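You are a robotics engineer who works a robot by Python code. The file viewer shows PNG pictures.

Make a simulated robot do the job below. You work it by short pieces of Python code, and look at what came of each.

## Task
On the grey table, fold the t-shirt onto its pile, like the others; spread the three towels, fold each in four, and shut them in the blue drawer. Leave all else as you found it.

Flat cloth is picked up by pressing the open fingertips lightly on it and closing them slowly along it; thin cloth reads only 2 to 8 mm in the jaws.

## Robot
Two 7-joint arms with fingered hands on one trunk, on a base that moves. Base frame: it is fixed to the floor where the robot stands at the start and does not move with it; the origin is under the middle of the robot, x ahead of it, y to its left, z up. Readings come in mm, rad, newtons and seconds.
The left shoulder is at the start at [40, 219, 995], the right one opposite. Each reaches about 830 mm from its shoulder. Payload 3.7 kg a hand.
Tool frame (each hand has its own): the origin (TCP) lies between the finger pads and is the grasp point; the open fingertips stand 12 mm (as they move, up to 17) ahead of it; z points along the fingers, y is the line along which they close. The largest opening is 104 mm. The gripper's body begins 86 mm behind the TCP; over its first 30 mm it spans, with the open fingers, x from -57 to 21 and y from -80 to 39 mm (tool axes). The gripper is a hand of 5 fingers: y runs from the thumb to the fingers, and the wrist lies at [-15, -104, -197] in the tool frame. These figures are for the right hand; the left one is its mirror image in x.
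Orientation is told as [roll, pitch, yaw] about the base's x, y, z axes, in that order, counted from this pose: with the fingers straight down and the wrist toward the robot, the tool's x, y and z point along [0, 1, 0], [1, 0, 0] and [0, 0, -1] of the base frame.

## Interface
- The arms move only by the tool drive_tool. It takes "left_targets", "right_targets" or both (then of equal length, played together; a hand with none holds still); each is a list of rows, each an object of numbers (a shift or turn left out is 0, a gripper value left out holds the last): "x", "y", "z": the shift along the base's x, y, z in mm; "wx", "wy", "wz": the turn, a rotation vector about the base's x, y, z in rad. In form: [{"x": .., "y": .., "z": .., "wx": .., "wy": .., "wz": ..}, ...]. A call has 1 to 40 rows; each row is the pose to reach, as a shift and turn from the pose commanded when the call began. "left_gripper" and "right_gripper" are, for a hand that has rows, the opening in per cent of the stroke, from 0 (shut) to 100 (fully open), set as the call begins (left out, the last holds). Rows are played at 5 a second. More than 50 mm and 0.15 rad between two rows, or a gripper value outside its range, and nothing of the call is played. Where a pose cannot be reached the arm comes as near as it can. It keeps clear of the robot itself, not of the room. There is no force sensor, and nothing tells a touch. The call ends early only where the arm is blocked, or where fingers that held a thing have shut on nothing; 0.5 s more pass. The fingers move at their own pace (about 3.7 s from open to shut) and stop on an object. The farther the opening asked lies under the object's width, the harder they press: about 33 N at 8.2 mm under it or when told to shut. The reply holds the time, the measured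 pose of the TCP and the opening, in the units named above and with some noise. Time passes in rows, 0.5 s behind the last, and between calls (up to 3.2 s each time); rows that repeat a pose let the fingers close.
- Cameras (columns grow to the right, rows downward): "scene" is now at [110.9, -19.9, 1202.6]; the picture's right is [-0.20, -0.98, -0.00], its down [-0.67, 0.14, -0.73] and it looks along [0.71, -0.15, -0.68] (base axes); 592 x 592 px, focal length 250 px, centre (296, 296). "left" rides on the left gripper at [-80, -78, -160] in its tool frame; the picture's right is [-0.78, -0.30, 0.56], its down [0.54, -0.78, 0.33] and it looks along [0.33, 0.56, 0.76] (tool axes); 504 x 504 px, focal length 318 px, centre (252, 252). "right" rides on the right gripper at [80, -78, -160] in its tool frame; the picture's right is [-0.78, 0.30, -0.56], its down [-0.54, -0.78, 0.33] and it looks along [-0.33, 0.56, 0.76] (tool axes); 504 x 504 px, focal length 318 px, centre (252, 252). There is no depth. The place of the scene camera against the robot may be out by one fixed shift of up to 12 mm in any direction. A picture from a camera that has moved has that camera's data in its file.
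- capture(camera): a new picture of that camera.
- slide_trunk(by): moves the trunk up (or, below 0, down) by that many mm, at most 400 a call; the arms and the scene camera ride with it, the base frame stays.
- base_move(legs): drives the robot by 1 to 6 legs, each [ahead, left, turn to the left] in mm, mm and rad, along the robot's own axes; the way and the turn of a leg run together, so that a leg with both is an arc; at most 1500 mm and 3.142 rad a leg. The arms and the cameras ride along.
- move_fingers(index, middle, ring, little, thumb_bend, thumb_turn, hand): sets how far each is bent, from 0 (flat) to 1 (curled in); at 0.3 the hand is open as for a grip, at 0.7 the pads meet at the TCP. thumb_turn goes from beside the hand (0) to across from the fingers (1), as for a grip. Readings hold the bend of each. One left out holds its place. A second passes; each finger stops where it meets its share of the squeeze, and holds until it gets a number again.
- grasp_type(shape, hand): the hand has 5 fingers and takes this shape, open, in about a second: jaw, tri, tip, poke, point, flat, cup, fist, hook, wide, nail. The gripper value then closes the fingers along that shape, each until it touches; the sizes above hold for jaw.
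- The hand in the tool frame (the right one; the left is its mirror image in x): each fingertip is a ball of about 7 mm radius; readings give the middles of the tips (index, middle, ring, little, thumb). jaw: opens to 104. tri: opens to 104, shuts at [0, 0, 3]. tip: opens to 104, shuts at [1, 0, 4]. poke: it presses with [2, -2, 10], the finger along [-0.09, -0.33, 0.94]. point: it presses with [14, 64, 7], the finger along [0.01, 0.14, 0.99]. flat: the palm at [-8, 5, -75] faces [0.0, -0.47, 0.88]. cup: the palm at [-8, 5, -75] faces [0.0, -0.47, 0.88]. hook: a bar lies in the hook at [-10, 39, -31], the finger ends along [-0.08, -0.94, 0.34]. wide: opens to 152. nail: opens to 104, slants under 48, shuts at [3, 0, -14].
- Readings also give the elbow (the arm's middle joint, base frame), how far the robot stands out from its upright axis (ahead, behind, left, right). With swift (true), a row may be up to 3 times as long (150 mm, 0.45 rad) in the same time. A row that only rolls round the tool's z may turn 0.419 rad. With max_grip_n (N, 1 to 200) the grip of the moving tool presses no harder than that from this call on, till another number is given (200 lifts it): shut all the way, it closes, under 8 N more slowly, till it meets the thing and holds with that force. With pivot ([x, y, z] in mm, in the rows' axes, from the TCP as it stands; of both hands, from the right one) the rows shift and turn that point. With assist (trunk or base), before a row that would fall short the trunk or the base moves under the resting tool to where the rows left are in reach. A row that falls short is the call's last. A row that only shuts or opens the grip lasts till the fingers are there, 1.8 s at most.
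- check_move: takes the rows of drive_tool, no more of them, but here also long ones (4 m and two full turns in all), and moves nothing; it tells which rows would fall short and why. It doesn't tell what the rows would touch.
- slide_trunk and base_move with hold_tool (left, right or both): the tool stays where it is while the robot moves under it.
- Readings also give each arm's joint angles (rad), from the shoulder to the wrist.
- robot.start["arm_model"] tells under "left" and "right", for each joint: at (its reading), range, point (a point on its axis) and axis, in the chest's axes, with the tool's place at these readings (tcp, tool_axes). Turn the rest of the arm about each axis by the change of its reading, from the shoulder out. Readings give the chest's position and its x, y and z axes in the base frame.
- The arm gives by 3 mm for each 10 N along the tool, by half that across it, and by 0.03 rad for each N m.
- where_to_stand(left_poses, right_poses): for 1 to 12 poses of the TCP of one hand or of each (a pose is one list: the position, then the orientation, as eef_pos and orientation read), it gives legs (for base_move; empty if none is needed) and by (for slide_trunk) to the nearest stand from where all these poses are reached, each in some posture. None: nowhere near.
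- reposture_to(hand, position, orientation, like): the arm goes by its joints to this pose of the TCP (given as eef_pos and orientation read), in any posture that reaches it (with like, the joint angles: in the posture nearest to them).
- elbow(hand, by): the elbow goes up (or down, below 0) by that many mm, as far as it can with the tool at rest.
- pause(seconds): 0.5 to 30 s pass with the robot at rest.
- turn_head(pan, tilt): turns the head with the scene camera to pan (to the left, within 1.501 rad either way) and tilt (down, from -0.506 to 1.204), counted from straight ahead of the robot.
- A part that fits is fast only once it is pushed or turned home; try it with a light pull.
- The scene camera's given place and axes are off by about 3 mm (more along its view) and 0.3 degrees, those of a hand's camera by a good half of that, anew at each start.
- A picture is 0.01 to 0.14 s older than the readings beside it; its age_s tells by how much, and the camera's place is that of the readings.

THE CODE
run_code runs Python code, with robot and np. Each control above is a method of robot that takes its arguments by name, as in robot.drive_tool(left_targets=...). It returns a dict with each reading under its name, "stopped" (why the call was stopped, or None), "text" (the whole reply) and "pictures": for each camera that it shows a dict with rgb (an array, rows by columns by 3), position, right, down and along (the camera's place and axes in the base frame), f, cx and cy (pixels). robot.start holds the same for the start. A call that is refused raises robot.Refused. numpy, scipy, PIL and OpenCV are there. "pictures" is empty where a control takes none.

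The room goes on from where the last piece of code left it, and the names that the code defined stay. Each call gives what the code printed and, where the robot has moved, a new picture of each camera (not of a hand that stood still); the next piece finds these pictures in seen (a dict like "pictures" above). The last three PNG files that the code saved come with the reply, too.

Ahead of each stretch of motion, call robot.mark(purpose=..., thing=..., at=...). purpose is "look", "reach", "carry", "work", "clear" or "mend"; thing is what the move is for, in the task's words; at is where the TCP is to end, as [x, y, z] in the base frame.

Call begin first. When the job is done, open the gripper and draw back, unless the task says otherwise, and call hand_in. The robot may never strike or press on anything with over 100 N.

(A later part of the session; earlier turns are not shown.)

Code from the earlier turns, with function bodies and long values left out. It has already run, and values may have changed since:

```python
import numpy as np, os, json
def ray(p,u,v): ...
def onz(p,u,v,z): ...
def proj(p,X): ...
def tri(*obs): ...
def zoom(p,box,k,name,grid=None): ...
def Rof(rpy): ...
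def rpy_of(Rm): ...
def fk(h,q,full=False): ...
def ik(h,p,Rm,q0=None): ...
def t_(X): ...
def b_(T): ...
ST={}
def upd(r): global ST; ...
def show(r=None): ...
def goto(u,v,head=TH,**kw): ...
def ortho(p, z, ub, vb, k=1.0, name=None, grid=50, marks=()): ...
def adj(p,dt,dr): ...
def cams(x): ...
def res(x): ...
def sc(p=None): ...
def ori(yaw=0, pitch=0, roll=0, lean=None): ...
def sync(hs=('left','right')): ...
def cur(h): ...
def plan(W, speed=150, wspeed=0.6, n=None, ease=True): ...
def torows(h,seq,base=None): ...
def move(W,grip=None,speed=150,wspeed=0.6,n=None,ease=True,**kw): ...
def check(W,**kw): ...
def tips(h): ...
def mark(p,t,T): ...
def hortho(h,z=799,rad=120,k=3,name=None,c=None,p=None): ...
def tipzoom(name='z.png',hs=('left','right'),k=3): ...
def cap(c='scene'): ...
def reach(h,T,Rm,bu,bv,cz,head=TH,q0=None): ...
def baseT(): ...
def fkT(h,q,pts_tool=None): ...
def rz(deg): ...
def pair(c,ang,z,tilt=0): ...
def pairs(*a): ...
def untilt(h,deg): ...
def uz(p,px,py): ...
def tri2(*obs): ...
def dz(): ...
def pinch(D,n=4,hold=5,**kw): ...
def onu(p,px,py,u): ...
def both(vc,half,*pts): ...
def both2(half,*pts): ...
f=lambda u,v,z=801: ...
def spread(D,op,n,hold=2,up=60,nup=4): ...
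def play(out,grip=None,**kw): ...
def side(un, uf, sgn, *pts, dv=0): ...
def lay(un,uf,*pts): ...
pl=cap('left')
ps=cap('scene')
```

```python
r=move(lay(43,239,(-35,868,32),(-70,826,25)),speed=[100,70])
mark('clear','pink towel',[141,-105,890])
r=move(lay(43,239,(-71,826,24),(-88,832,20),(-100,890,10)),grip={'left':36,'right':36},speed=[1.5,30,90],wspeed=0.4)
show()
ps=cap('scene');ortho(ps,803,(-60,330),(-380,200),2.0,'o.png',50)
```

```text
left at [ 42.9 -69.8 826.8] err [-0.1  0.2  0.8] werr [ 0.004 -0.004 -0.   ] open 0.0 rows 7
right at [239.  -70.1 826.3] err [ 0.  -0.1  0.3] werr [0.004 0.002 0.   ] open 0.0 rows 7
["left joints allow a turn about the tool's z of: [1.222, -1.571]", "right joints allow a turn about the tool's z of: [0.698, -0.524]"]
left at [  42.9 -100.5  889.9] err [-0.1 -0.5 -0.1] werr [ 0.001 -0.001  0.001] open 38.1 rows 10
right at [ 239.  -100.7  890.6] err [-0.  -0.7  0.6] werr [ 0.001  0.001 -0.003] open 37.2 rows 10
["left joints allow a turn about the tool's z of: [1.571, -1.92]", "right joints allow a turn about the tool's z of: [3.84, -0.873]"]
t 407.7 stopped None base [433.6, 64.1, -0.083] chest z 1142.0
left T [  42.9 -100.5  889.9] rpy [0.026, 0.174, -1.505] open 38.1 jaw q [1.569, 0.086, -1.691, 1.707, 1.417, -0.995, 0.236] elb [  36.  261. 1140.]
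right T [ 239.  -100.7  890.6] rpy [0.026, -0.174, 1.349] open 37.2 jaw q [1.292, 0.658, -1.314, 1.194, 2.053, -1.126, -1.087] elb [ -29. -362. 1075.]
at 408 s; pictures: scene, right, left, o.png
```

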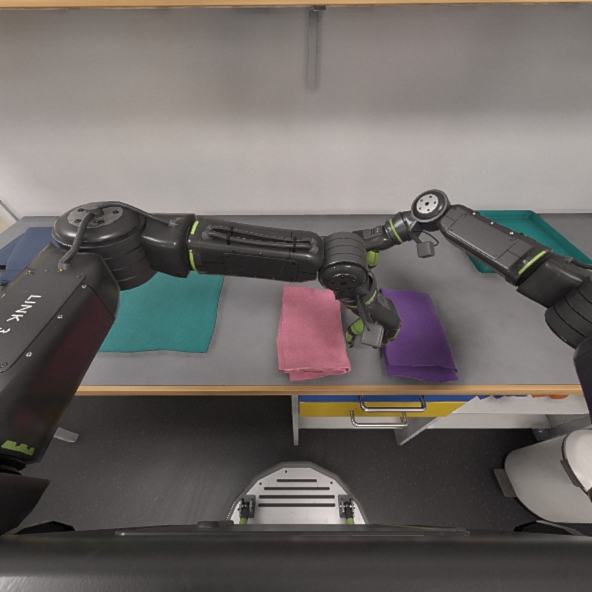

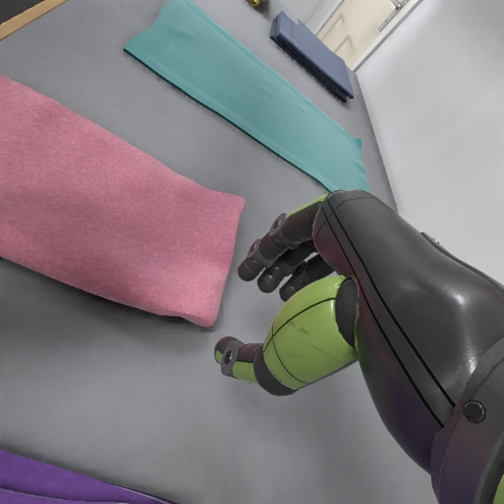

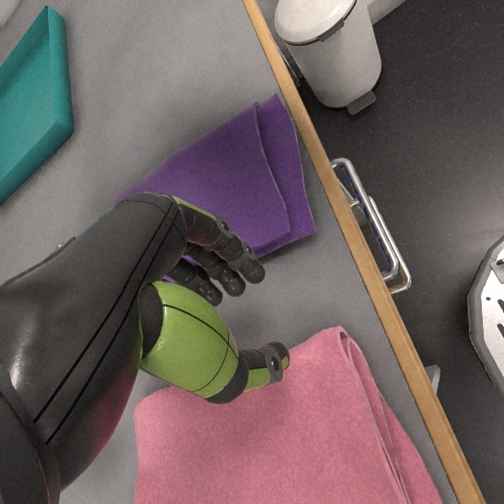

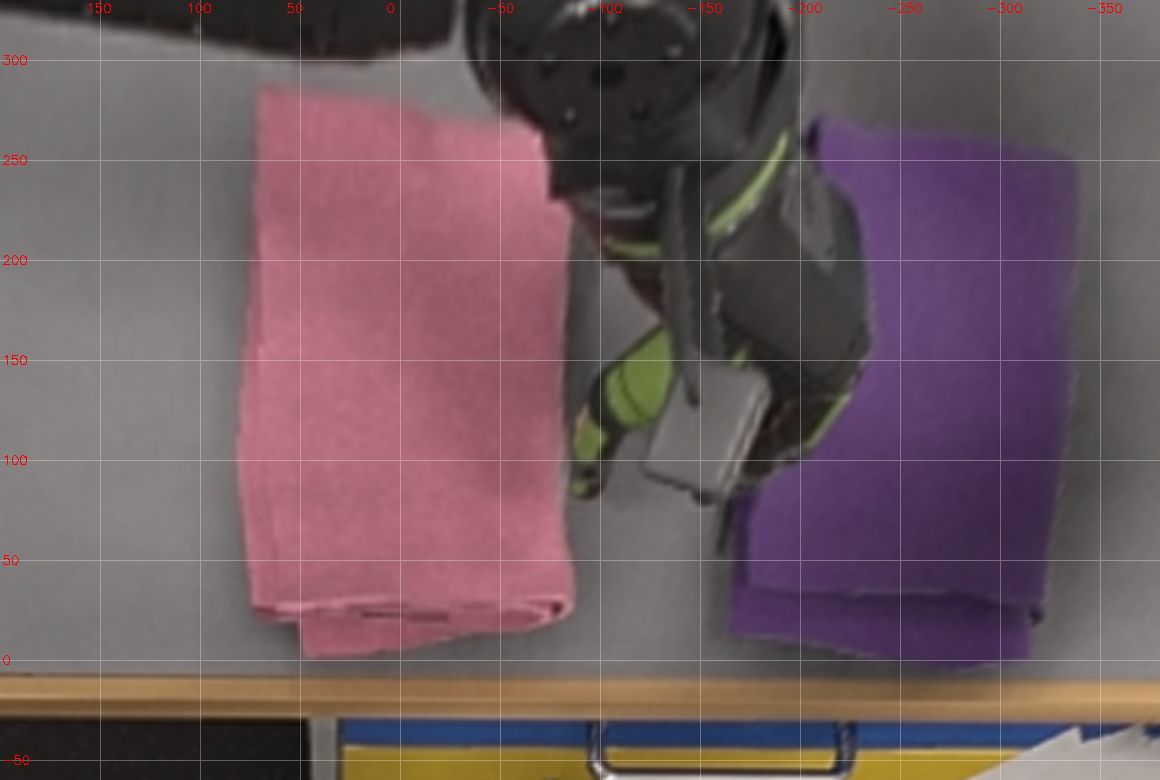

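```python
mark('reach','teal towel',[547,396,832])
bu,bv,cz,hd=baseT()
W={'left':[([190,50,900],ori(-45,0)),([bu+715,bv+124,875],ori(-4,0))],'right':[([310,-95,895],ori(45,0)),([bu+715,bv-124,875],ori(4,0))]}
r=check(W,speed=220,wspeed=0.7)
if 'every row' in r['text']:
    r=move(W,speed=220,wspeed=0.7)
    r=goto(-183,396);sync()
show();print(baseT())
ps=cap('scene');ortho(ps,799,(0,680),(100,700),1.5,'o.png',50)
hortho('left',800,110,4,'l.png',p=cap('left'));hortho('right',800,110,4,'r.png',p=cap('right'))
```

```text
12 every row is in reach
left fingertips at the last pose, as now bent (base frame): [[1180.0, 123.0, 871.0], [1183.0, 140.0, 871.0], [1185.0, 157.0, 875.0], [1190.0, 171.0, 887.0], [1129.0, 137.0, 872.0]]
right fingertips at the last pose, as now bent (base frame): [[1163.0, -109.0, 871.0], [1163.0, -126.0, 871.0], [1162.0, -142.0, 875.0], [1165.0, -158.0, 887.0], [1110.0, -114.0, 872.0]]
left at [394.9 163.8 874. ] err [ 0.3  0.2 -1. ] werr [-0.    -0.001  0.002] open 38.1 rows 12
right at [394.7 -84.4 874.3] err [ 0.1  0.  -0.7] werr [ 0.002 -0.002  0.   ] open 37.2 rows 12
["left joints allow a turn about the tool's z of: [0.524, -0.698]", "right joints allow a turn about the tool's z of: [0.698, -0.524]"]
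t 414.2 stopped None base [591.8, 404.1, -0.075] chest z 1145.6
left T [529.3 521.1 874.2] rpy [0.0, 0.002, -0.141] open 38.1 jaw q [1.463, 0.264, -1.62, 0.799, 1.185, -0.883, 0.625] elb [ 163.  675. 1112.]
right T [530.6 273.7 874.5] rpy [0.002, -0.002, -0.003] open 37.2 jaw q [1.503, 0.236, -1.724, 0.782, 1.267, -0.843, 0.644] elb [ 165.  117. 1122.]
(np.float64(-188.81620938759744), np.float64(390.73327100785644), 1145.6, -0.075)
at 414 s; pictures: scene, right, left, o.png, l.png, r.png
```

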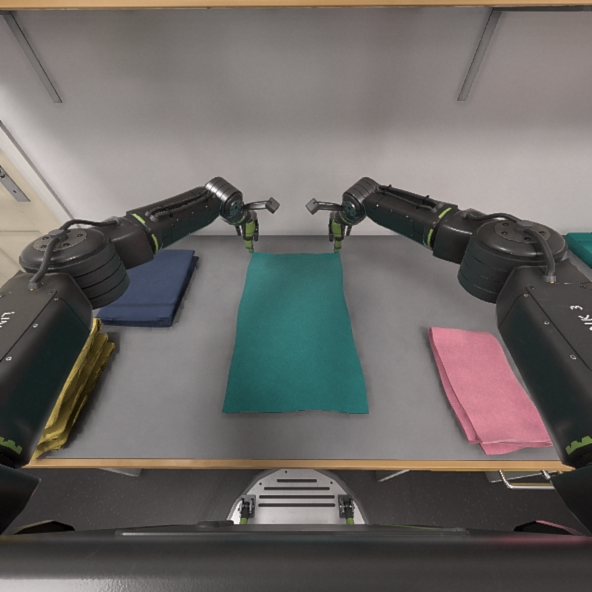

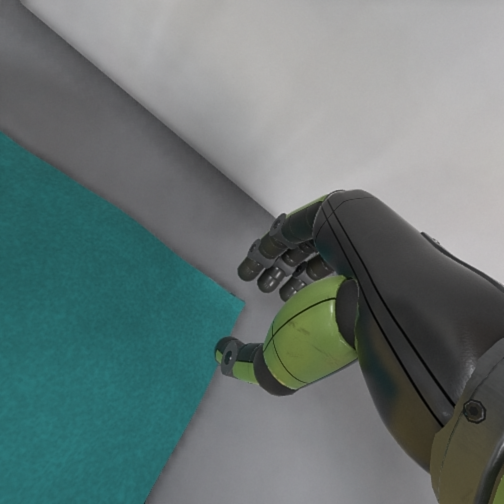

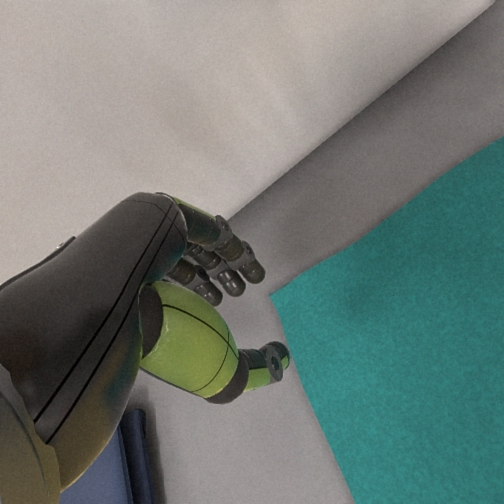

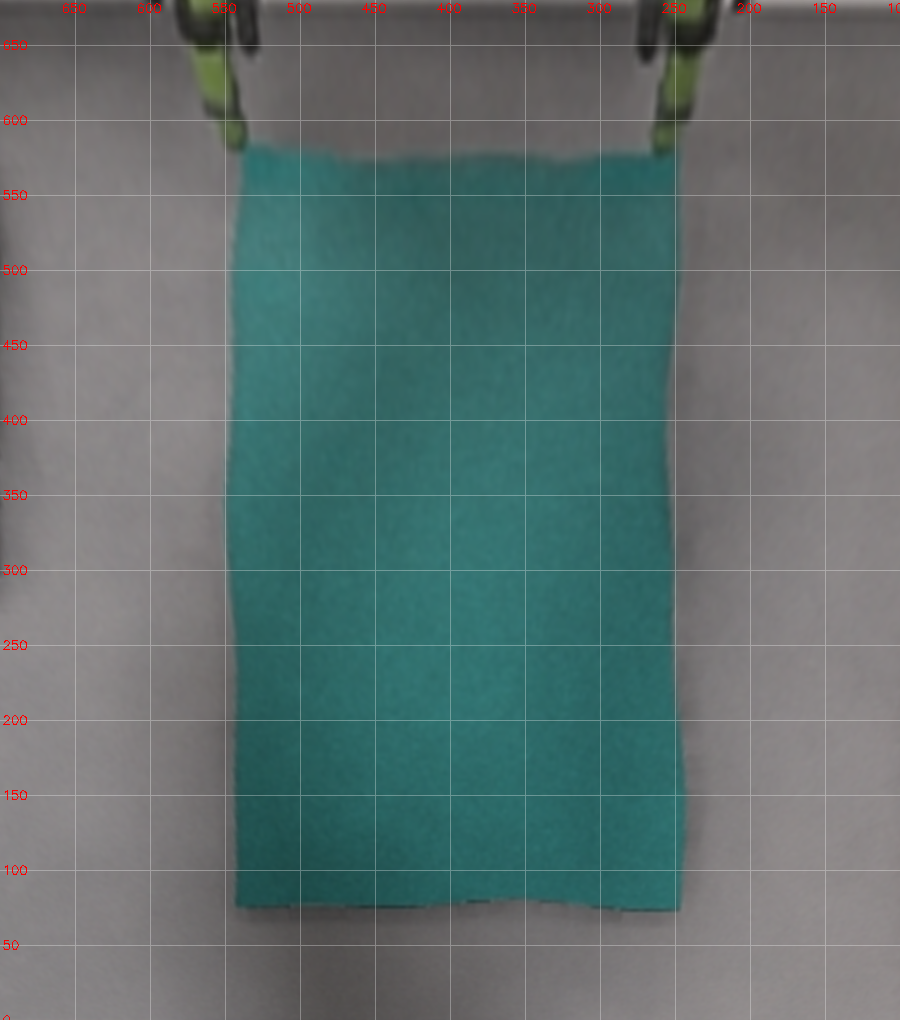

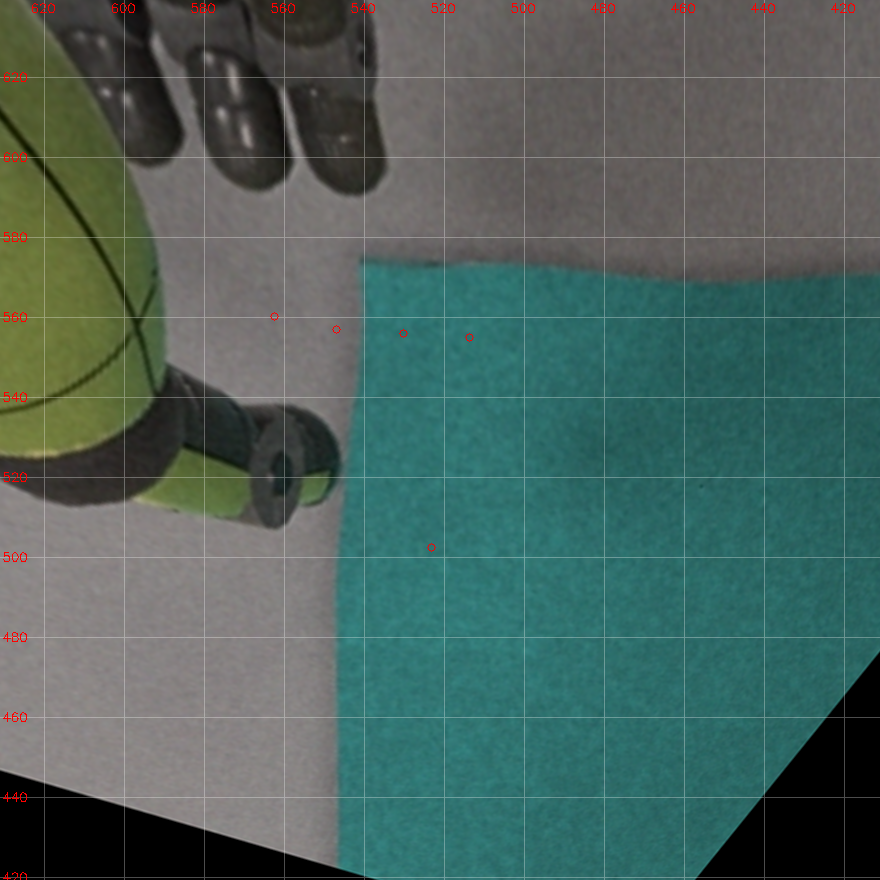

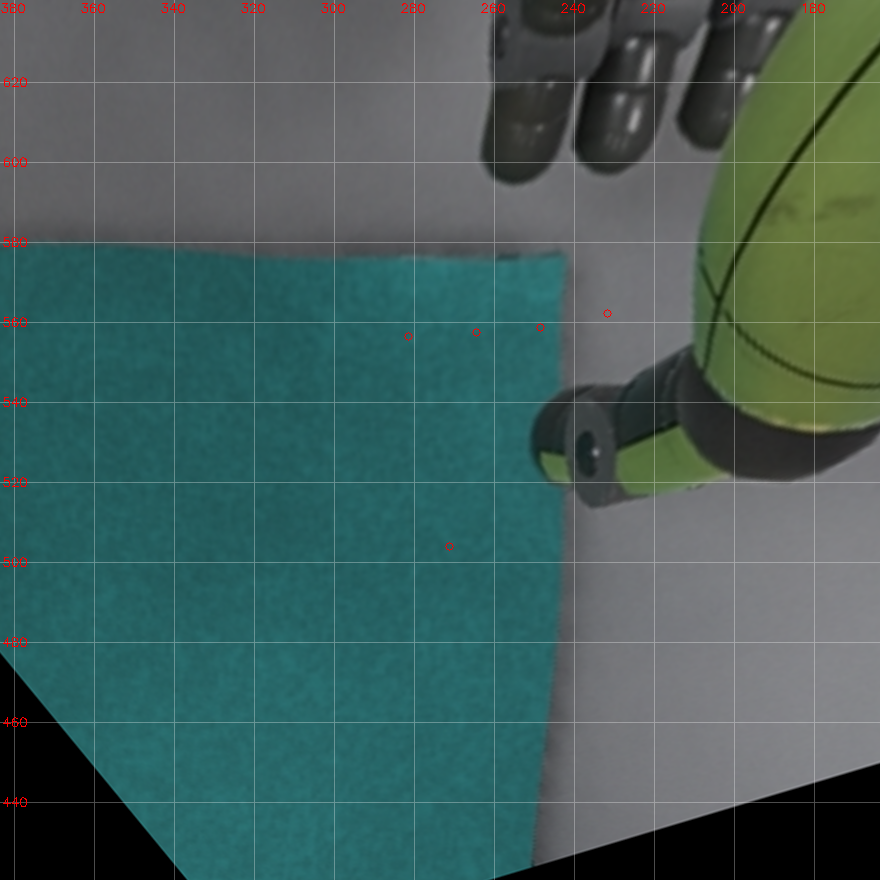

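```python
W={'left':[([541,519,830],ori(-4,0)),([543,519,807],ori(-4,0))],'right':[([543,266,830],ori(4,0)),([544,265,808],ori(4,0))]}
r=check(W,speed=[90,40])
if 'every row' in r['text']:
  r=move(W,grip={'left':36,'right':36},speed=[90,40])
  d=dz();print(d)
  if min(d)>=2.3:
    r=pinch({'left':[-13,0,min(0.5,d[0]-3.5)],'right':[-13,0,min(0.5,d[1]-3.5)]},n=4,hold=5)
    print(dz())
    mark('work','teal towel',[391,393,995])
    vc=392
    r=move(both2(126,(519,vc,865,-3,5),(471,vc,945,-6,7),(391,vc,995,-9,9)),speed=[80,140,140])
show()
```

```text
6 every row is in reach
left fingertips at the last pose, as now bent (base frame): [[1356.0, 466.0, 804.0], [1358.0, 483.0, 804.0], [1361.0, 500.0, 808.0], [1365.0, 514.0, 820.0], [1304.0, 480.0, 805.0]]
right fingertips at the last pose, as now bent (base frame): [[1338.0, 228.0, 805.0], [1338.0, 211.0, 805.0], [1338.0, 195.0, 809.0], [1341.0, 179.0, 821.0], [1285.0, 223.0, 805.0]]
left at [543.5 518.8 809.3] err [ 0.5 -0.2  2.3] werr [-0.001 -0.001  0.006] open 38.2 rows 6
right at [544.8 264.8 811.3] err [ 0.8 -0.2  3.3] werr [ 0.002 -0.003 -0.004] open 37.5 rows 6
["left joints allow a turn about the tool's z of: [0.175, -0.349]", "right joints allow a turn about the tool's z of: [0.349, -0.175]"]
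[np.float64(2.3), np.float64(3.3)]
left at [529.9 518.4 809.1] err [-0.1 -0.6  3.3] werr [-0.001 -0.003  0.006] open 0.0 rows 9
right at [531.1 263.9 811.6] err [ 0.1 -1.1  3.8] werr [ 0.002 -0.003 -0.004] open 0.0 rows 9
["left joints allow a turn about the tool's z of: [0.175, -0.524]", "right joints allow a turn about the tool's z of: [0.524, -0.175]"]
[np.float64(3.3), np.float64(3.8)]
left at [390.  517.6 996.1] err [-1.  -0.4  1.1] werr [-0.002  0.001  0.002] open 0.0 rows 11
right at [389.7 265.5 995.2] err [-1.3 -0.5  0.2] werr [-0.002  0.003 -0.003] open 0.0 rows 11
["left joints allow a turn about the tool's z of: [2.443, -2.618]", "right joints allow a turn about the tool's z of: [2.618, -2.443]"]
t 421.7 stopped None base [591.7, 404.1, -0.075] chest z 1146.3
left T [390.  517.6 996.1] rpy [-0.002, -0.156, -0.232] open 0.0 jaw q [1.665, 0.716, -1.599, 1.808, 0.958, -1.14, 1.086] elb [ 104.  804. 1170.]
right T [389.7 265.5 995.2] rpy [-0.002, -0.154, 0.077] open 0.0 jaw q [1.759, 0.709, -1.724, 1.808, 0.991, -1.082, 1.138] elb [ 103.  -19. 1191.]
at 422 s; pictures: scene, right, left
```

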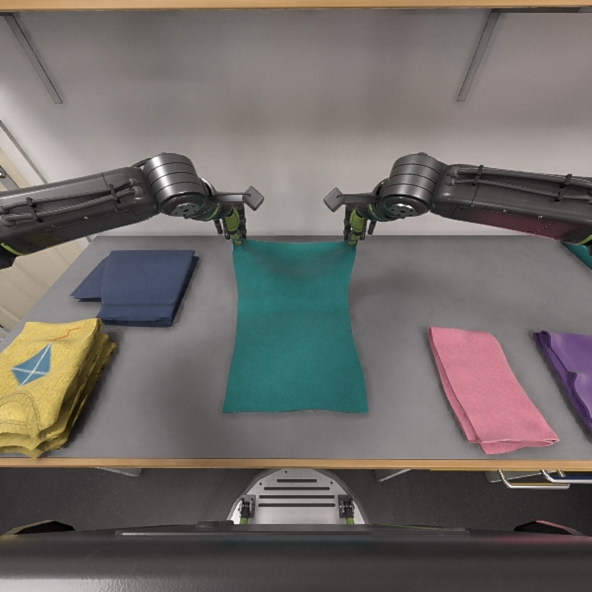

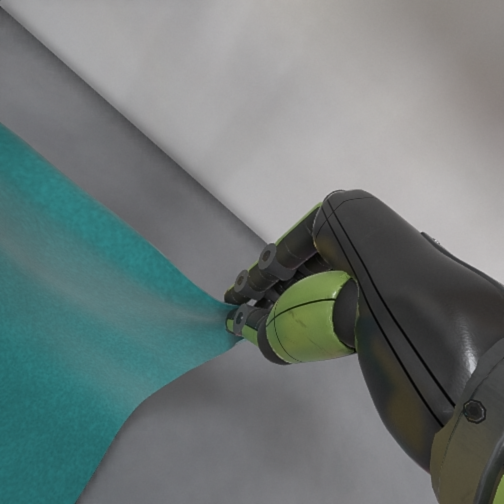

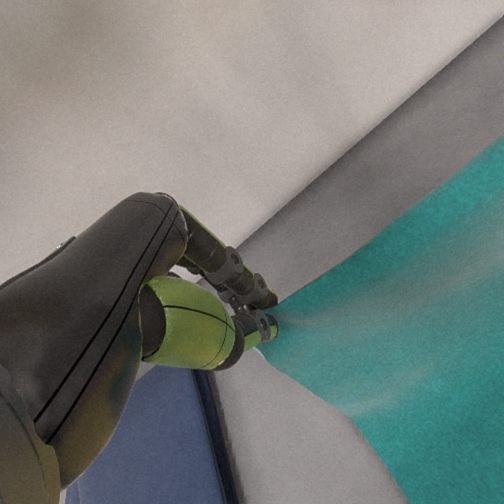

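```python
bu,bv,cz,hd=baseT()
qL=np.array([1.6, 0.623, -2.014, 2.105, 1.347, -0.548, 0.03]);qR=np.array([1.389, 0.398, -1.648, 1.304, 1.808, -0.819, -0.616])
for b in (-275,-295):
  print(b)
  for h,T,R,q0 in [('left',[155,520,826],ori(-10,-18),None),('left',[75,520,823],ori(-10,8),None),('left',[71,520,885],ori(-14,8),None),('left',[95,394,810],ori(-86),qL),('right',[298,394,810],ori(80),qR),('left',[60,430,960],ori(-82,lean=[35,0,0]),qL),('right',[263,430,960],ori(82,lean=[35,0,0]),qR),('left',[45,250,826],ori(-82,lean=[25,0,0]),qL),('right',[248,250,826],ori(82,lean=[25,0,0]),qR)]:
    print(h,T,reach(h,T,R,b,394,cz,q0=q0))
print('drawer-open reach')
for czz in (1140,1060,1000,940):
  for yw,pt in ((82,0),(60,0),(45,0),(0,0),(0,-15)):
    best=None
    for u in range(60,360,10):
        q,e=reach('right',[u,-250,815],ori(yw,pt),-505,-150,czz,q0=qR)
        if e<0.5: best=u
    print(czz,yw,pt,best)
```

```text
-275
left [155, 520, 826] (array([ 1.14,  0.88, -1.78,  2.28,  0.01, -1.25,  1.6 ]), np.float64(0.0))
left [75, 520, 823] (array([ 1.33,  0.83, -1.8 ,  2.36,  0.65, -1.35,  1.5 ]), np.float64(0.0))
left [71, 520, 885] (array([ 1.51,  0.87, -1.74,  2.44,  0.88, -1.37,  1.42]), np.float64(0.0))
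left [95, 394, 810] (array([ 1.53,  0.54, -2.01,  1.92,  1.45, -0.52, -0.12]), np.float64(0.0))
right [298, 394, 810] (array([ 1.31,  0.26, -1.58,  0.97,  1.9 , -0.9 , -0.89]), np.float64(0.0))
left [60, 430, 960] (array([ 2.01,  0.27, -1.9 ,  2.  ,  1.8 , -1.2 ,  0.17]), np.float64(0.0))
right [263, 430, 960] (array([ 1.16,  0.48, -1.17,  1.31,  2.21, -0.84, -1.04]), np.float64(0.0))
left [45, 250, 826] (array([ 1.49, -0.15, -1.81,  1.57,  1.36, -1.16,  0.34]), np.float64(0.0))
right [248, 250, 826] (array([ 1.  ,  0.74, -1.2 ,  1.19,  2.3 , -1.05, -1.43]), np.float64(0.0))
-295
left [155, 520, 826] (array([ 1.15,  0.86, -1.75,  2.22,  0.05, -1.2 ,  1.58]), np.float64(0.0))
left [75, 520, 823] (array([ 1.35,  0.82, -1.79,  2.29,  0.69, -1.3 ,  1.46]), np.float64(0.0))
left [71, 520, 885] (array([ 1.52,  0.86, -1.73,  2.37,  0.9 , -1.33,  1.37]), np.float64(0.0))
left [95, 394, 810] (array([ 1.51,  0.53, -1.96,  1.85,  1.55, -0.55, -0.25]), np.float64(0.0))
right [298, 394, 810] (array([ 1.31,  0.19, -1.54,  0.8 ,  1.93, -0.96, -0.99]), np.float64(0.0))
left [60, 430, 960] (array([ 1.99,  0.28, -1.9 ,  1.93,  1.81, -1.22,  0.11]), np.float64(0.0))
right [263, 430, 960] (array([ 1.18,  0.42, -1.15,  1.19,  2.22, -0.9 , -1.09]), np.float64(0.0))
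left [45, 250, 826] (array([ 1.5 , -0.15, -1.82,  1.51,  1.4 , -1.14,  0.26]), np.float64(0.0))
right [248, 250, 826] (array([ 1.03,  0.67, -1.19,  1.06,  2.3 , -1.1 , -1.46]), np.float64(0.0))
drawer-open reach
1140 82 0 130
1140 60 0 170
1140 45 0 190
1140 0 0 220
1140 0 -15 260
1060 82 0 140
1060 60 0 180
1060 45 0 200
1060 0 0 240
1060 0 -15 280
1000 82 0 140
1000 60 0 180
1000 45 0 210
1000 0 0 240
1000 0 -15 290
940 82 0 140
940 60 0 180
940 45 0 200
940 0 0 230
940 0 -15 280
at 422 s; pictures: none, as the robot has not moved
```

```python
mark('work','teal towel',[155,394,826])
goto(-283,392);sync()
print(baseT(),cur('left'))
vc=394
r=move(both2(127,(268,vc,985,-11,10),(214,vc,935,-13,10),(172,vc,875,-16,10),(155,vc,827,-18,10)),speed=[110,120,90,60])
show()
p=cap('scene');ortho(p,800,(0,460),(100,680),2.0,'o.png',50)
```

```text
(np.float64(-282.01047790919296), np.float64(392.268951549098), 1146.2, -0.072) [296.221752   518.12175561 996.4       ]
left at [155.1 521.5 826.8] err [ 0.1  0.5 -0.2] werr [0.003 0.004 0.004] open 0.0 rows 13
right at [155.  267.7 827.5] err [-0.   0.7  0.5] werr [-0.005  0.001 -0.   ] open 0.0 rows 13
["left joints allow a turn about the tool's z of: [1.222, -1.396]", "right joints allow a turn about the tool's z of: [1.396, -1.222]"]
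t 427.2 stopped None base [499.2, 412.8, -0.072] chest z 1147.0
left T [155.1 521.5 826.8] rpy [0.002, -0.31, -0.248] open 0.0 jaw q [1.19, 0.878, -1.819, 2.272, 0.026, -1.236, 1.625] elb [ -40.  844. 1062.]
right T [155.  267.7 827.5] rpy [-0.005, -0.312, 0.099] open 0.0 jaw q [1.283, 0.846, -1.923, 2.271, 0.026, -1.241, 1.695] elb [ -28.  -51. 1077.]
at 427 s; pictures: scene, right, left, o.png
```

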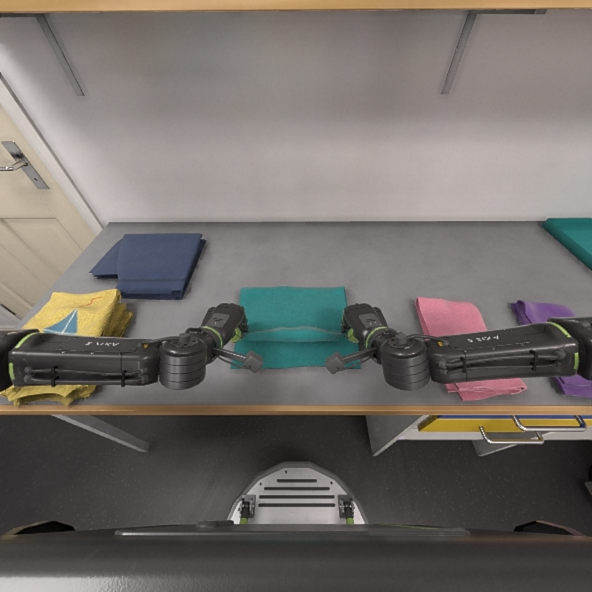

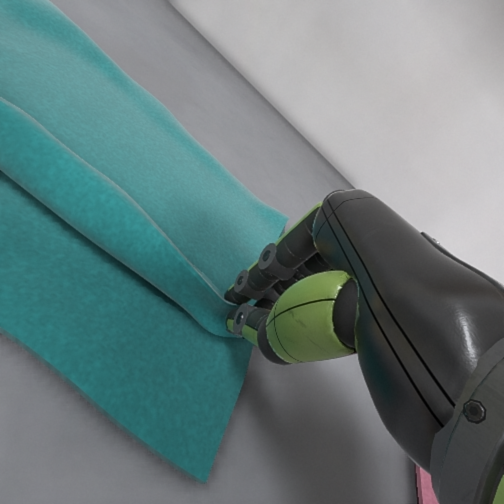

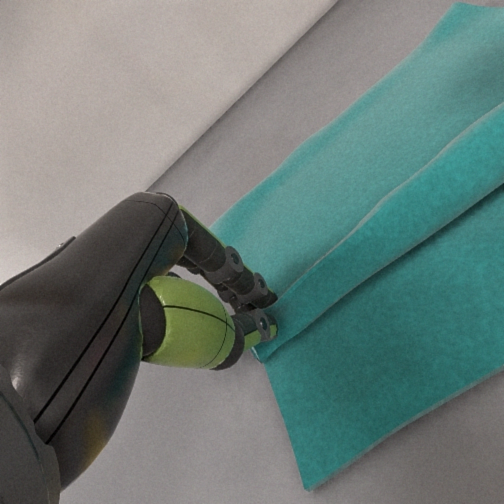

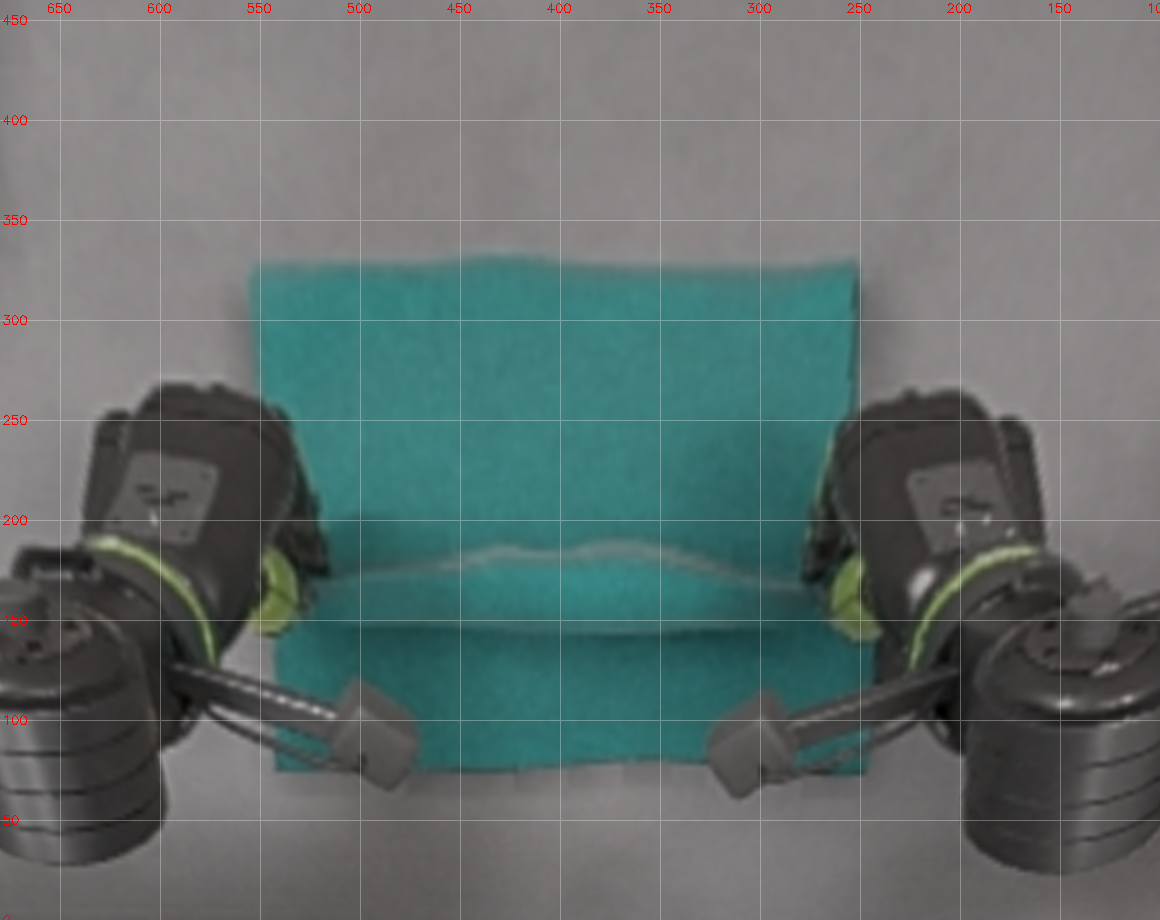

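```python
mark('clear','teal towel',[80,394,885])
W=both2(127,(158,vc,825,-10,10),(143,vc,824,0,10),(84,vc,826,8,10),(80,vc,880,8,14))
W['right']=[([p[0],p[1],p[2]+1.5],R) for p,R in W['right']]
r=move(W,grip={'left':34,'right':34},speed=[4,35,60,100])
show()
p=cap('scene');ortho(p,800,(0,460),(100,680),2.0,'o.png',50)
```

```text
left at [ 80.3 521.2 880.1] err [0.3 0.2 0.1] werr [ 0.004 -0.001 -0.   ] open 35.6 rows 15
right at [ 80.1 266.9 881.6] err [ 0.1 -0.1  0.1] werr [ 0.005 -0.003  0.   ] open 36.3 rows 15
["left joints allow a turn about the tool's z of: [4.189, -1.571]", "right joints allow a turn about the tool's z of: [1.571, -4.189]"]
t 430.8 stopped None base [499.2, 412.8, -0.072] chest z 1146.7
left T [ 80.3 521.2 880.1] rpy [0.004, 0.14, -0.321] open 35.6 jaw q [1.489, 0.88, -1.724, 2.393, 0.874, -1.34, 1.37] elb [ -24.  844. 1126.]
right T [ 80.1 266.9 881.6] rpy [0.004, 0.136, 0.168] open 36.3 jaw q [1.599, 0.857, -1.84, 2.393, 0.887, -1.281, 1.426] elb [ -19.  -54. 1148.]
at 431 s; pictures: scene, right, left, o.png
```

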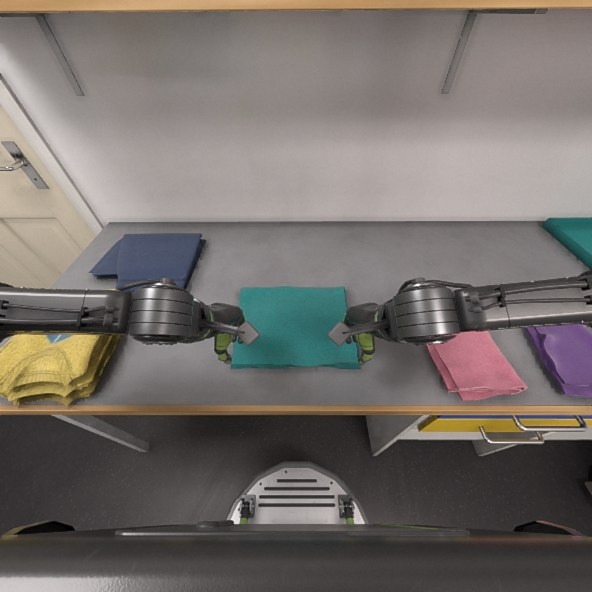

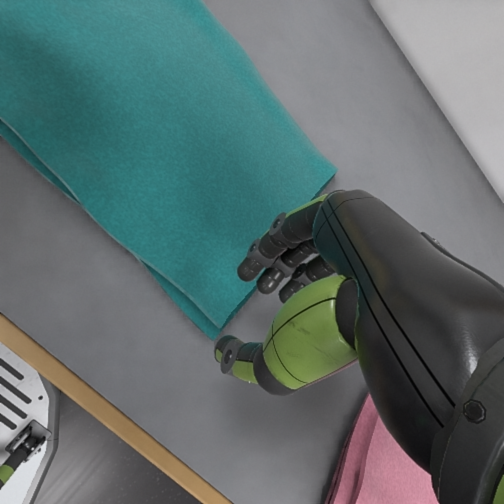

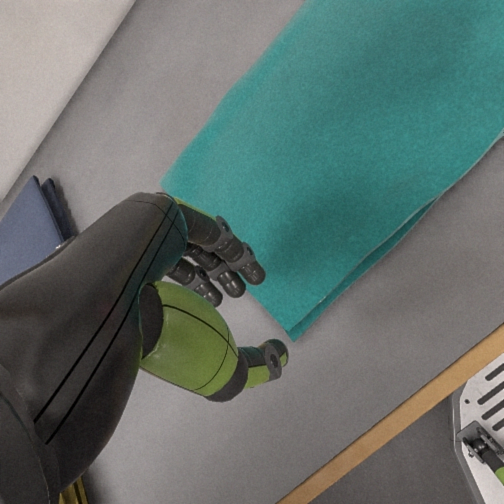

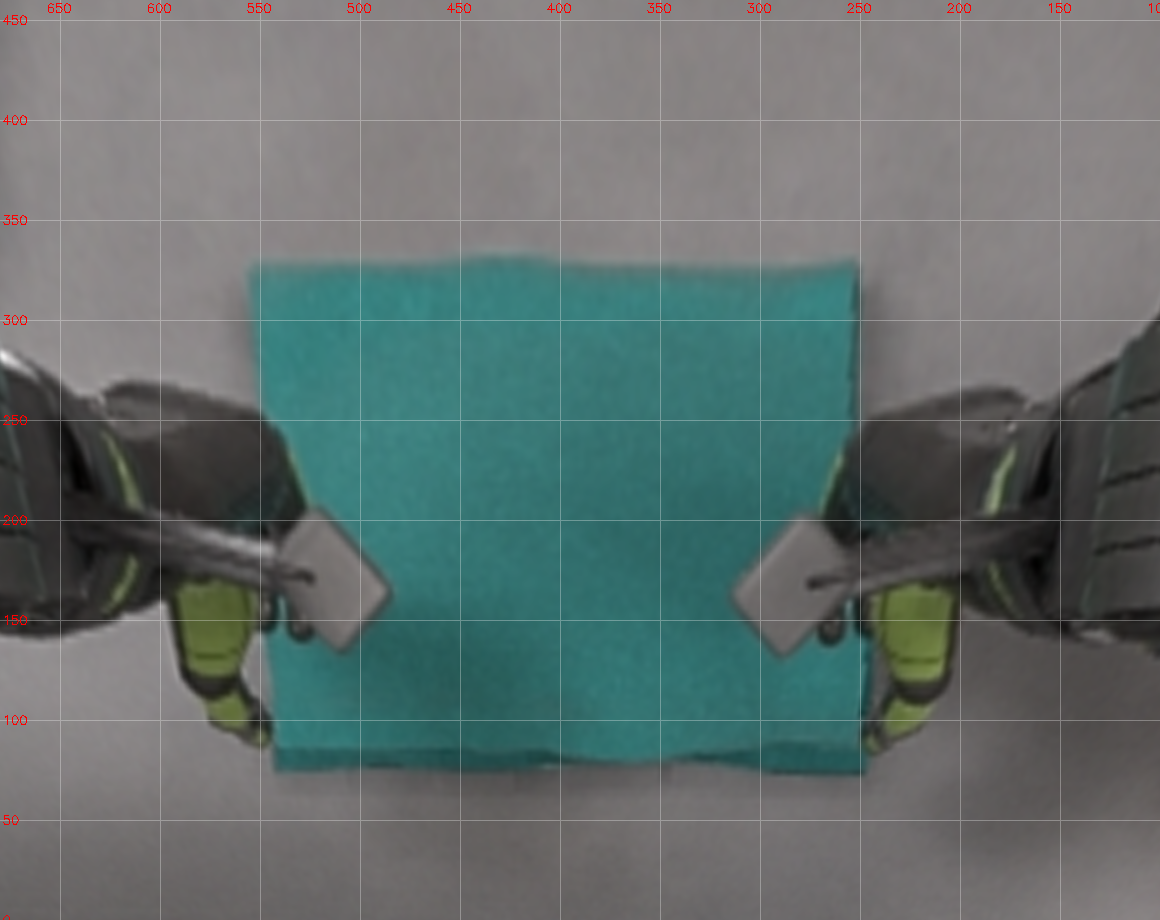

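```python
mark('reach','teal towel',[200,398,812])
W={'left':[([100,455,872],ori(-55,3)),([101,395,835],ori(-82)),([101,395,809.5],ori(-82))],'right':[([225,330,872],ori(50,3)),([297,400,835],ori(82)),([298,400,810],ori(82))]}
r=check(W,speed=[150,150,40],wspeed=0.7)
if 'every row' in r['text']:
    r=move(W,grip={'left':38,'right':38},speed=[150,150,40],wspeed=0.7)
    d=dz();print(d)
    if min(d)>=2.3:
        r=pinch({'left':[0,0,min(0.5,d[0]-3.5)],'right':[0,0,min(0.5,d[1]-3.5)]},n=4,hold=5)
        print(dz())
        mark('work','teal towel',[165,400,890])
        r=move({'left':[([101,395,835],ori(-82)),([90,398,895],ori(-82))],'right':[([298,400,835],ori(82)),([287,399,895],ori(82))]},speed=[50,90])
show()
zoom(cap('left'),(200,210,420,490),4,'l.png')
```

```text
15 every row is in reach
left fingertips at the last pose, as now bent (base frame): [[877.0, 361.0, 805.0], [894.0, 362.0, 805.0], [911.0, 363.0, 809.0], [926.0, 362.0, 821.0], [880.0, 412.0, 806.0]]
right fingertips at the last pose, as now bent (base frame): [[1078.0, 402.0, 806.0], [1094.0, 398.0, 806.0], [1110.0, 395.0, 810.0], [1126.0, 394.0, 822.0], [1073.0, 351.0, 807.0]]
left at [100.7 394.7 813.1] err [-0.3 -0.3  3.6] werr [-0.005  0.001 -0.002] open 39.3 rows 15
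right at [298.9 400.9 813.8] err [0.9 0.9 3.8] werr [ 0.005 -0.001 -0.001] open 40.0 rows 15
["left joints allow a turn about the tool's z of: [2.967, -2.793]", "right joints allow a turn about the tool's z of: [0.524, -0.349]"]
[np.float64(3.6), np.float64(3.8)]
left at [102.8 394.  813.6] err [ 1.8 -1.   4. ] werr [-0.009 -0.003 -0.003] open 0.0 rows 9
right at [298.5 401.6 815. ] err [0.5 1.6 4.7] werr [ 0.005  0.001 -0.001] open 0.0 rows 9
["left joints allow a turn about the tool's z of: [2.967, -2.793]", "right joints allow a turn about the tool's z of: [0.524, -0.349]"]
[np.float64(4.0), np.float64(4.7)]
left at [ 90.9 398.4 895.1] err [0.9 0.4 0.1] werr [-0.002  0.003 -0.002] open 0.0 rows 6
right at [287.8 399.6 894.5] err [ 0.8  0.6 -0.5] werr [ 0.004  0.002 -0.003] open 0.0 rows 6
["left joints allow a turn about the tool's z of: [3.142, -2.618]", "right joints allow a turn about the tool's z of: [2.967, -0.524]"]
t 440.1 stopped None base [499.2, 412.8, -0.072] chest z 1146.4
left T [ 90.9 398.4 895.1] rpy [-0.003, -0.002, -1.51] open 0.0 jaw q [1.595, 0.641, -1.785, 2.054, 1.504, -0.737, -0.017] elb [  25.  785. 1149.]
right T [287.8 399.6 894.5] rpy [0.003, -0.004, 1.351] open 0.0 jaw q [1.477, 0.3, -1.585, 1.096, 1.951, -0.99, -0.78] elb [  67.   98. 1118.]
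at 440 s; pictures: scene, right, left, l.png
```

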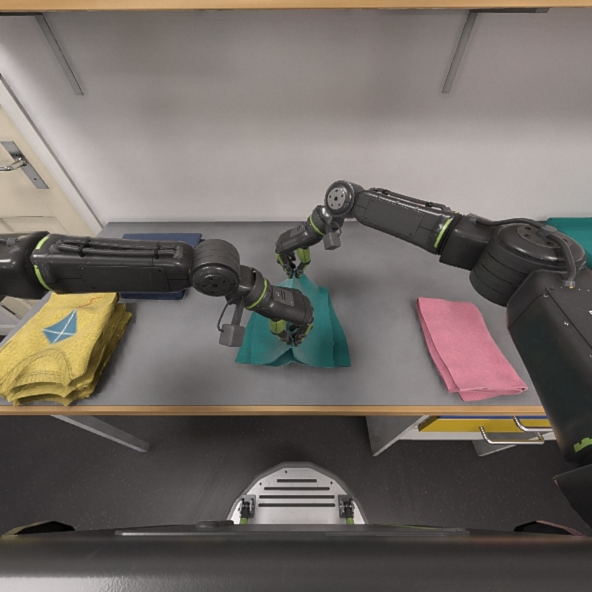

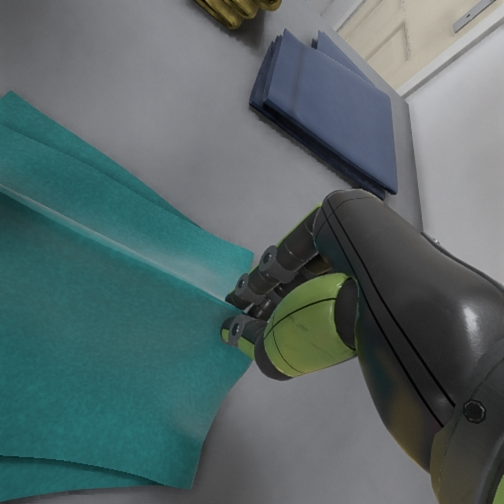

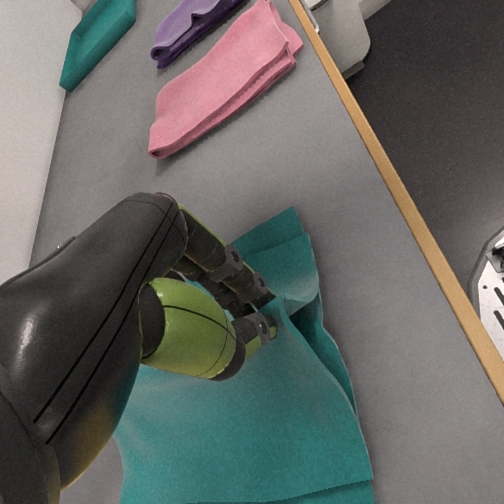

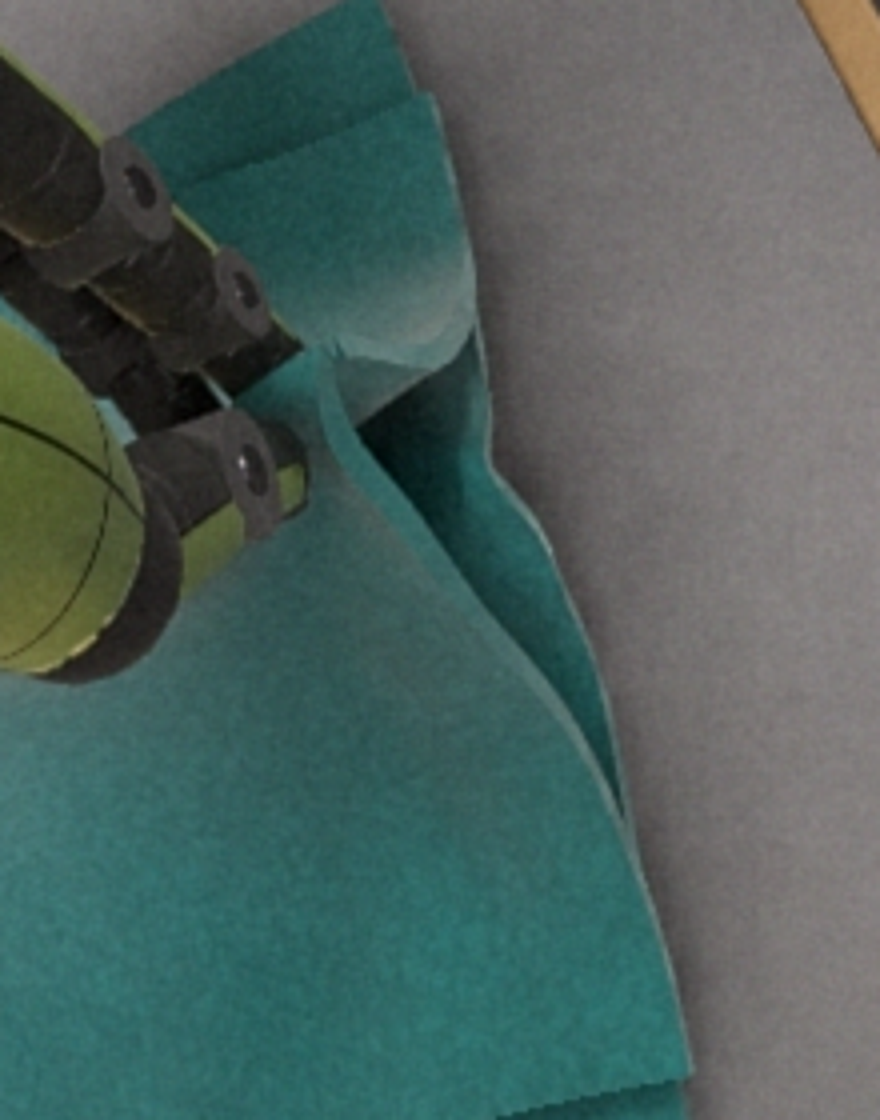

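```python
zoom(cap('scene'),(220,250,370,380),7,'z.png');zoom(cap('right'),(0,150,330,504),3,'r.png')
print(ST['left_fingertips'],ST['right_fingertips']);print([k for k in ST])
print({k:ST[k] for k in ST if 'bend' in k or 'finger' in k and 'tips' not in k})
```

```text
[[-6.3, 4.3, 4.1], [10.9, 3.9, 5.0], [27.6, -0.4, 0.0], [43.1, 0.9, -11.9], [-0.4, -8.0, 1.9]] [[5.9, 2.9, 4.3], [-11.9, 2.1, 4.1], [-28.0, 0.0, -0.5], [-42.9, 0.8, -11.4], [1.0, -14.9, 3.3]]
['stopped', 'time_s', 'left_eef_pos', 'left_orientation', 'left_opening', 'left_shape', 'left_bend', 'left_fingertips', 'left_joint angles', 'left_elbow', 'right_eef_pos', 'right_orientation', 'right_opening', 'right_shape', 'right_bend', 'right_fingertips', 'right_joint angles', 'right_elbow', "left joints allow a turn about the tool's z of", "right joints allow a turn about the tool's z of", 'trunk travel left (down, up)', 'robot x, y, heading', 'stands out', 'chest position', 'chest axes', 'head pan, tilt']
{'left_bend': [0.7, 0.7, 0.72, 0.72, 0.68, 1.0], 'right_bend': [0.7, 0.71, 0.72, 0.72, 0.64, 1.0]}
at 440 s; pictures: z.png, r.png
```

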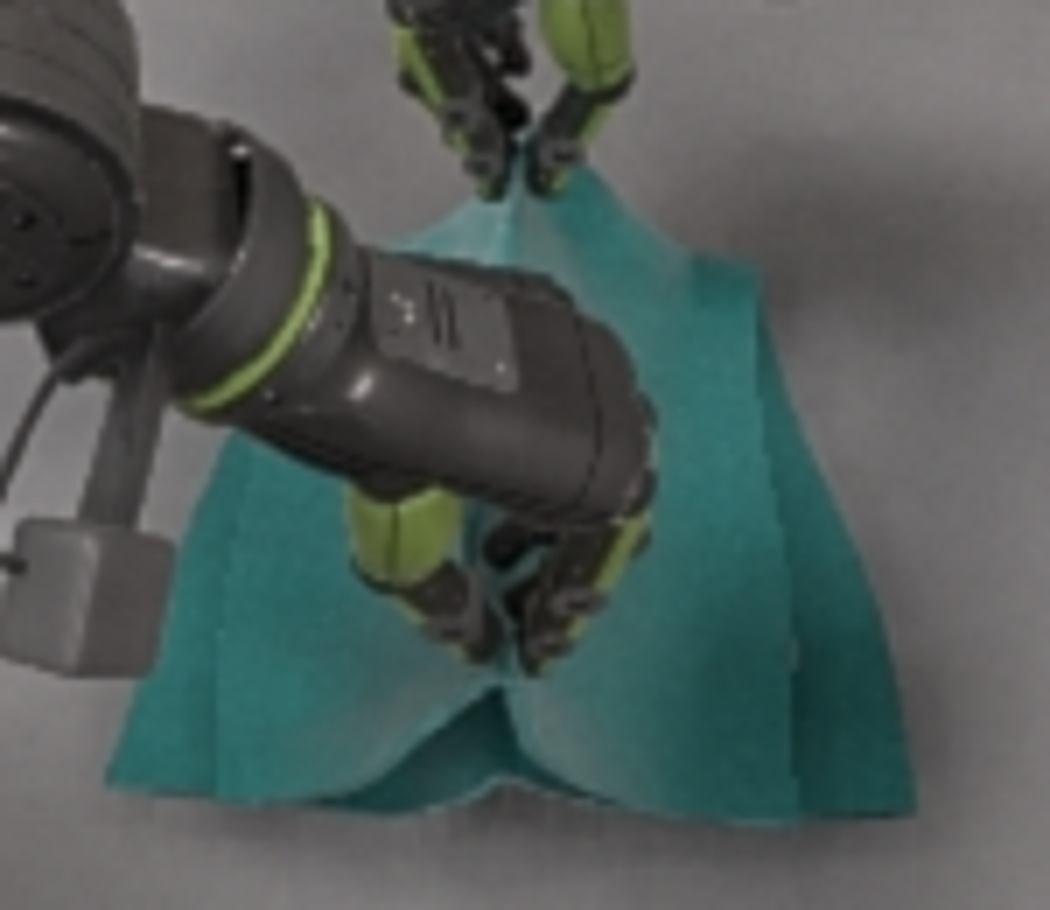

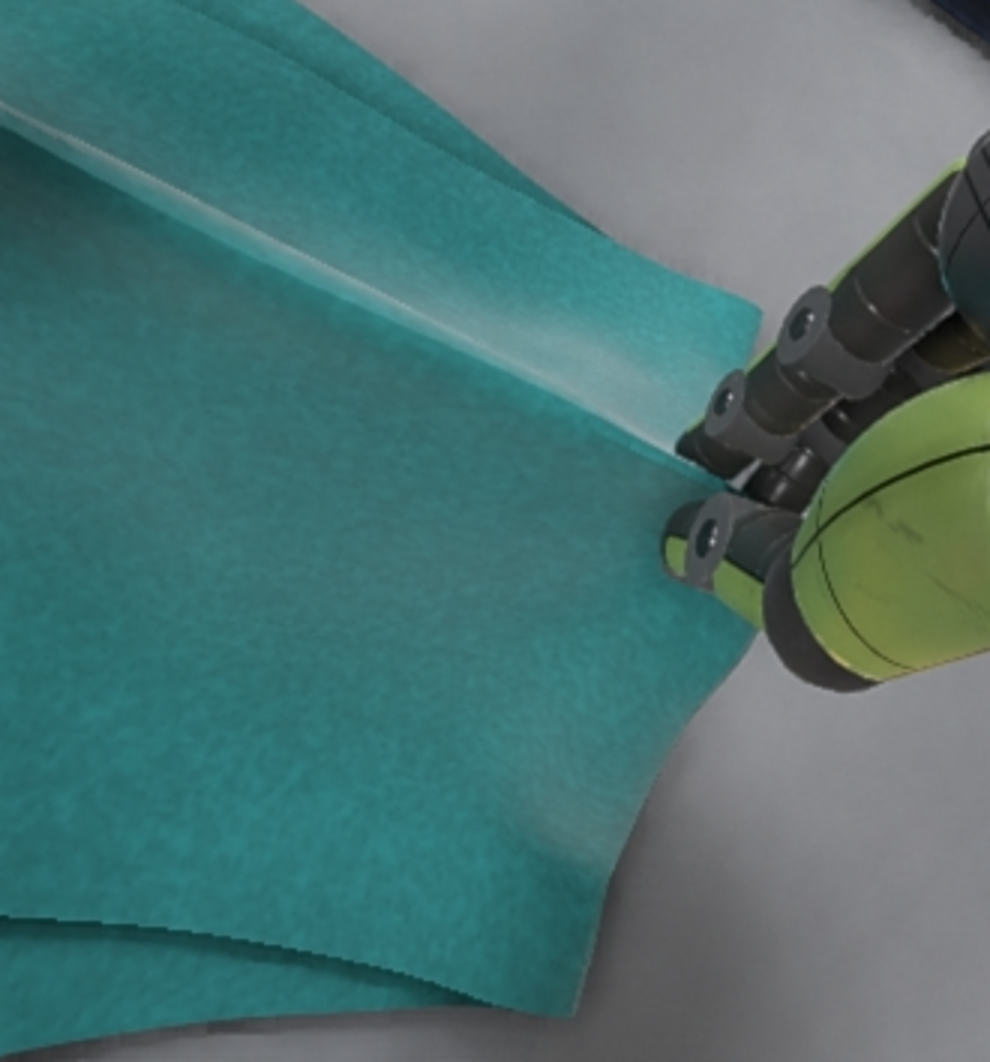

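```python
mark('mend','teal towel',[97,395,812])
r=move({'left':[([95,396,850],ori(-82)),([96,395,818],ori(-82))],'right':[([292,399,850],ori(82)),([293,400,819],ori(82))]},speed=[90,60])
r=move({'left':[([96,395,816],ori(-82)),([96,395,818],ori(-82))]},grip={'left':58},n=9)
show()
zoom(cap('scene'),(220,260,370,390),7,'z.png')
```

```text
left at [ 98.  394.3 822.9] err [ 2.  -0.7  4.9] werr [-0.006 -0.006 -0.002] open 0.0 rows 6
right at [293.  400.9 822.9] err [0.  0.9 3.9] werr [ 0.005  0.001 -0.003] open 0.0 rows 6
["left joints allow a turn about the tool's z of: [3.142, -2.618]", "right joints allow a turn about the tool's z of: [0.524, -0.349]"]
left at [ 96.  394.8 818. ] err [ 0.  -0.2  0. ] werr [-0.003  0.003 -0.002] open 20.9 rows 9
["left joints allow a turn about the tool's z of: [3.142, -2.618]"]
t 444.5 stopped None base [499.2, 412.8, -0.072] chest z 1146.2
left T [ 96.  394.8 818. ] rpy [-0.003, -0.003, -1.51] open 20.9 jaw q [1.449, 0.59, -1.873, 1.948, 1.358, -0.621, -0.038] elb [  32.  772. 1108.]
right T [294.4 400.8 822.5] rpy [0.0, -0.005, 1.351] open 0.0 jaw q [1.333, 0.237, -1.56, 0.951, 1.913, -0.937, -0.909] elb [  63.  118. 1073.]
at 445 s; pictures: scene, right, left, z.png
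```

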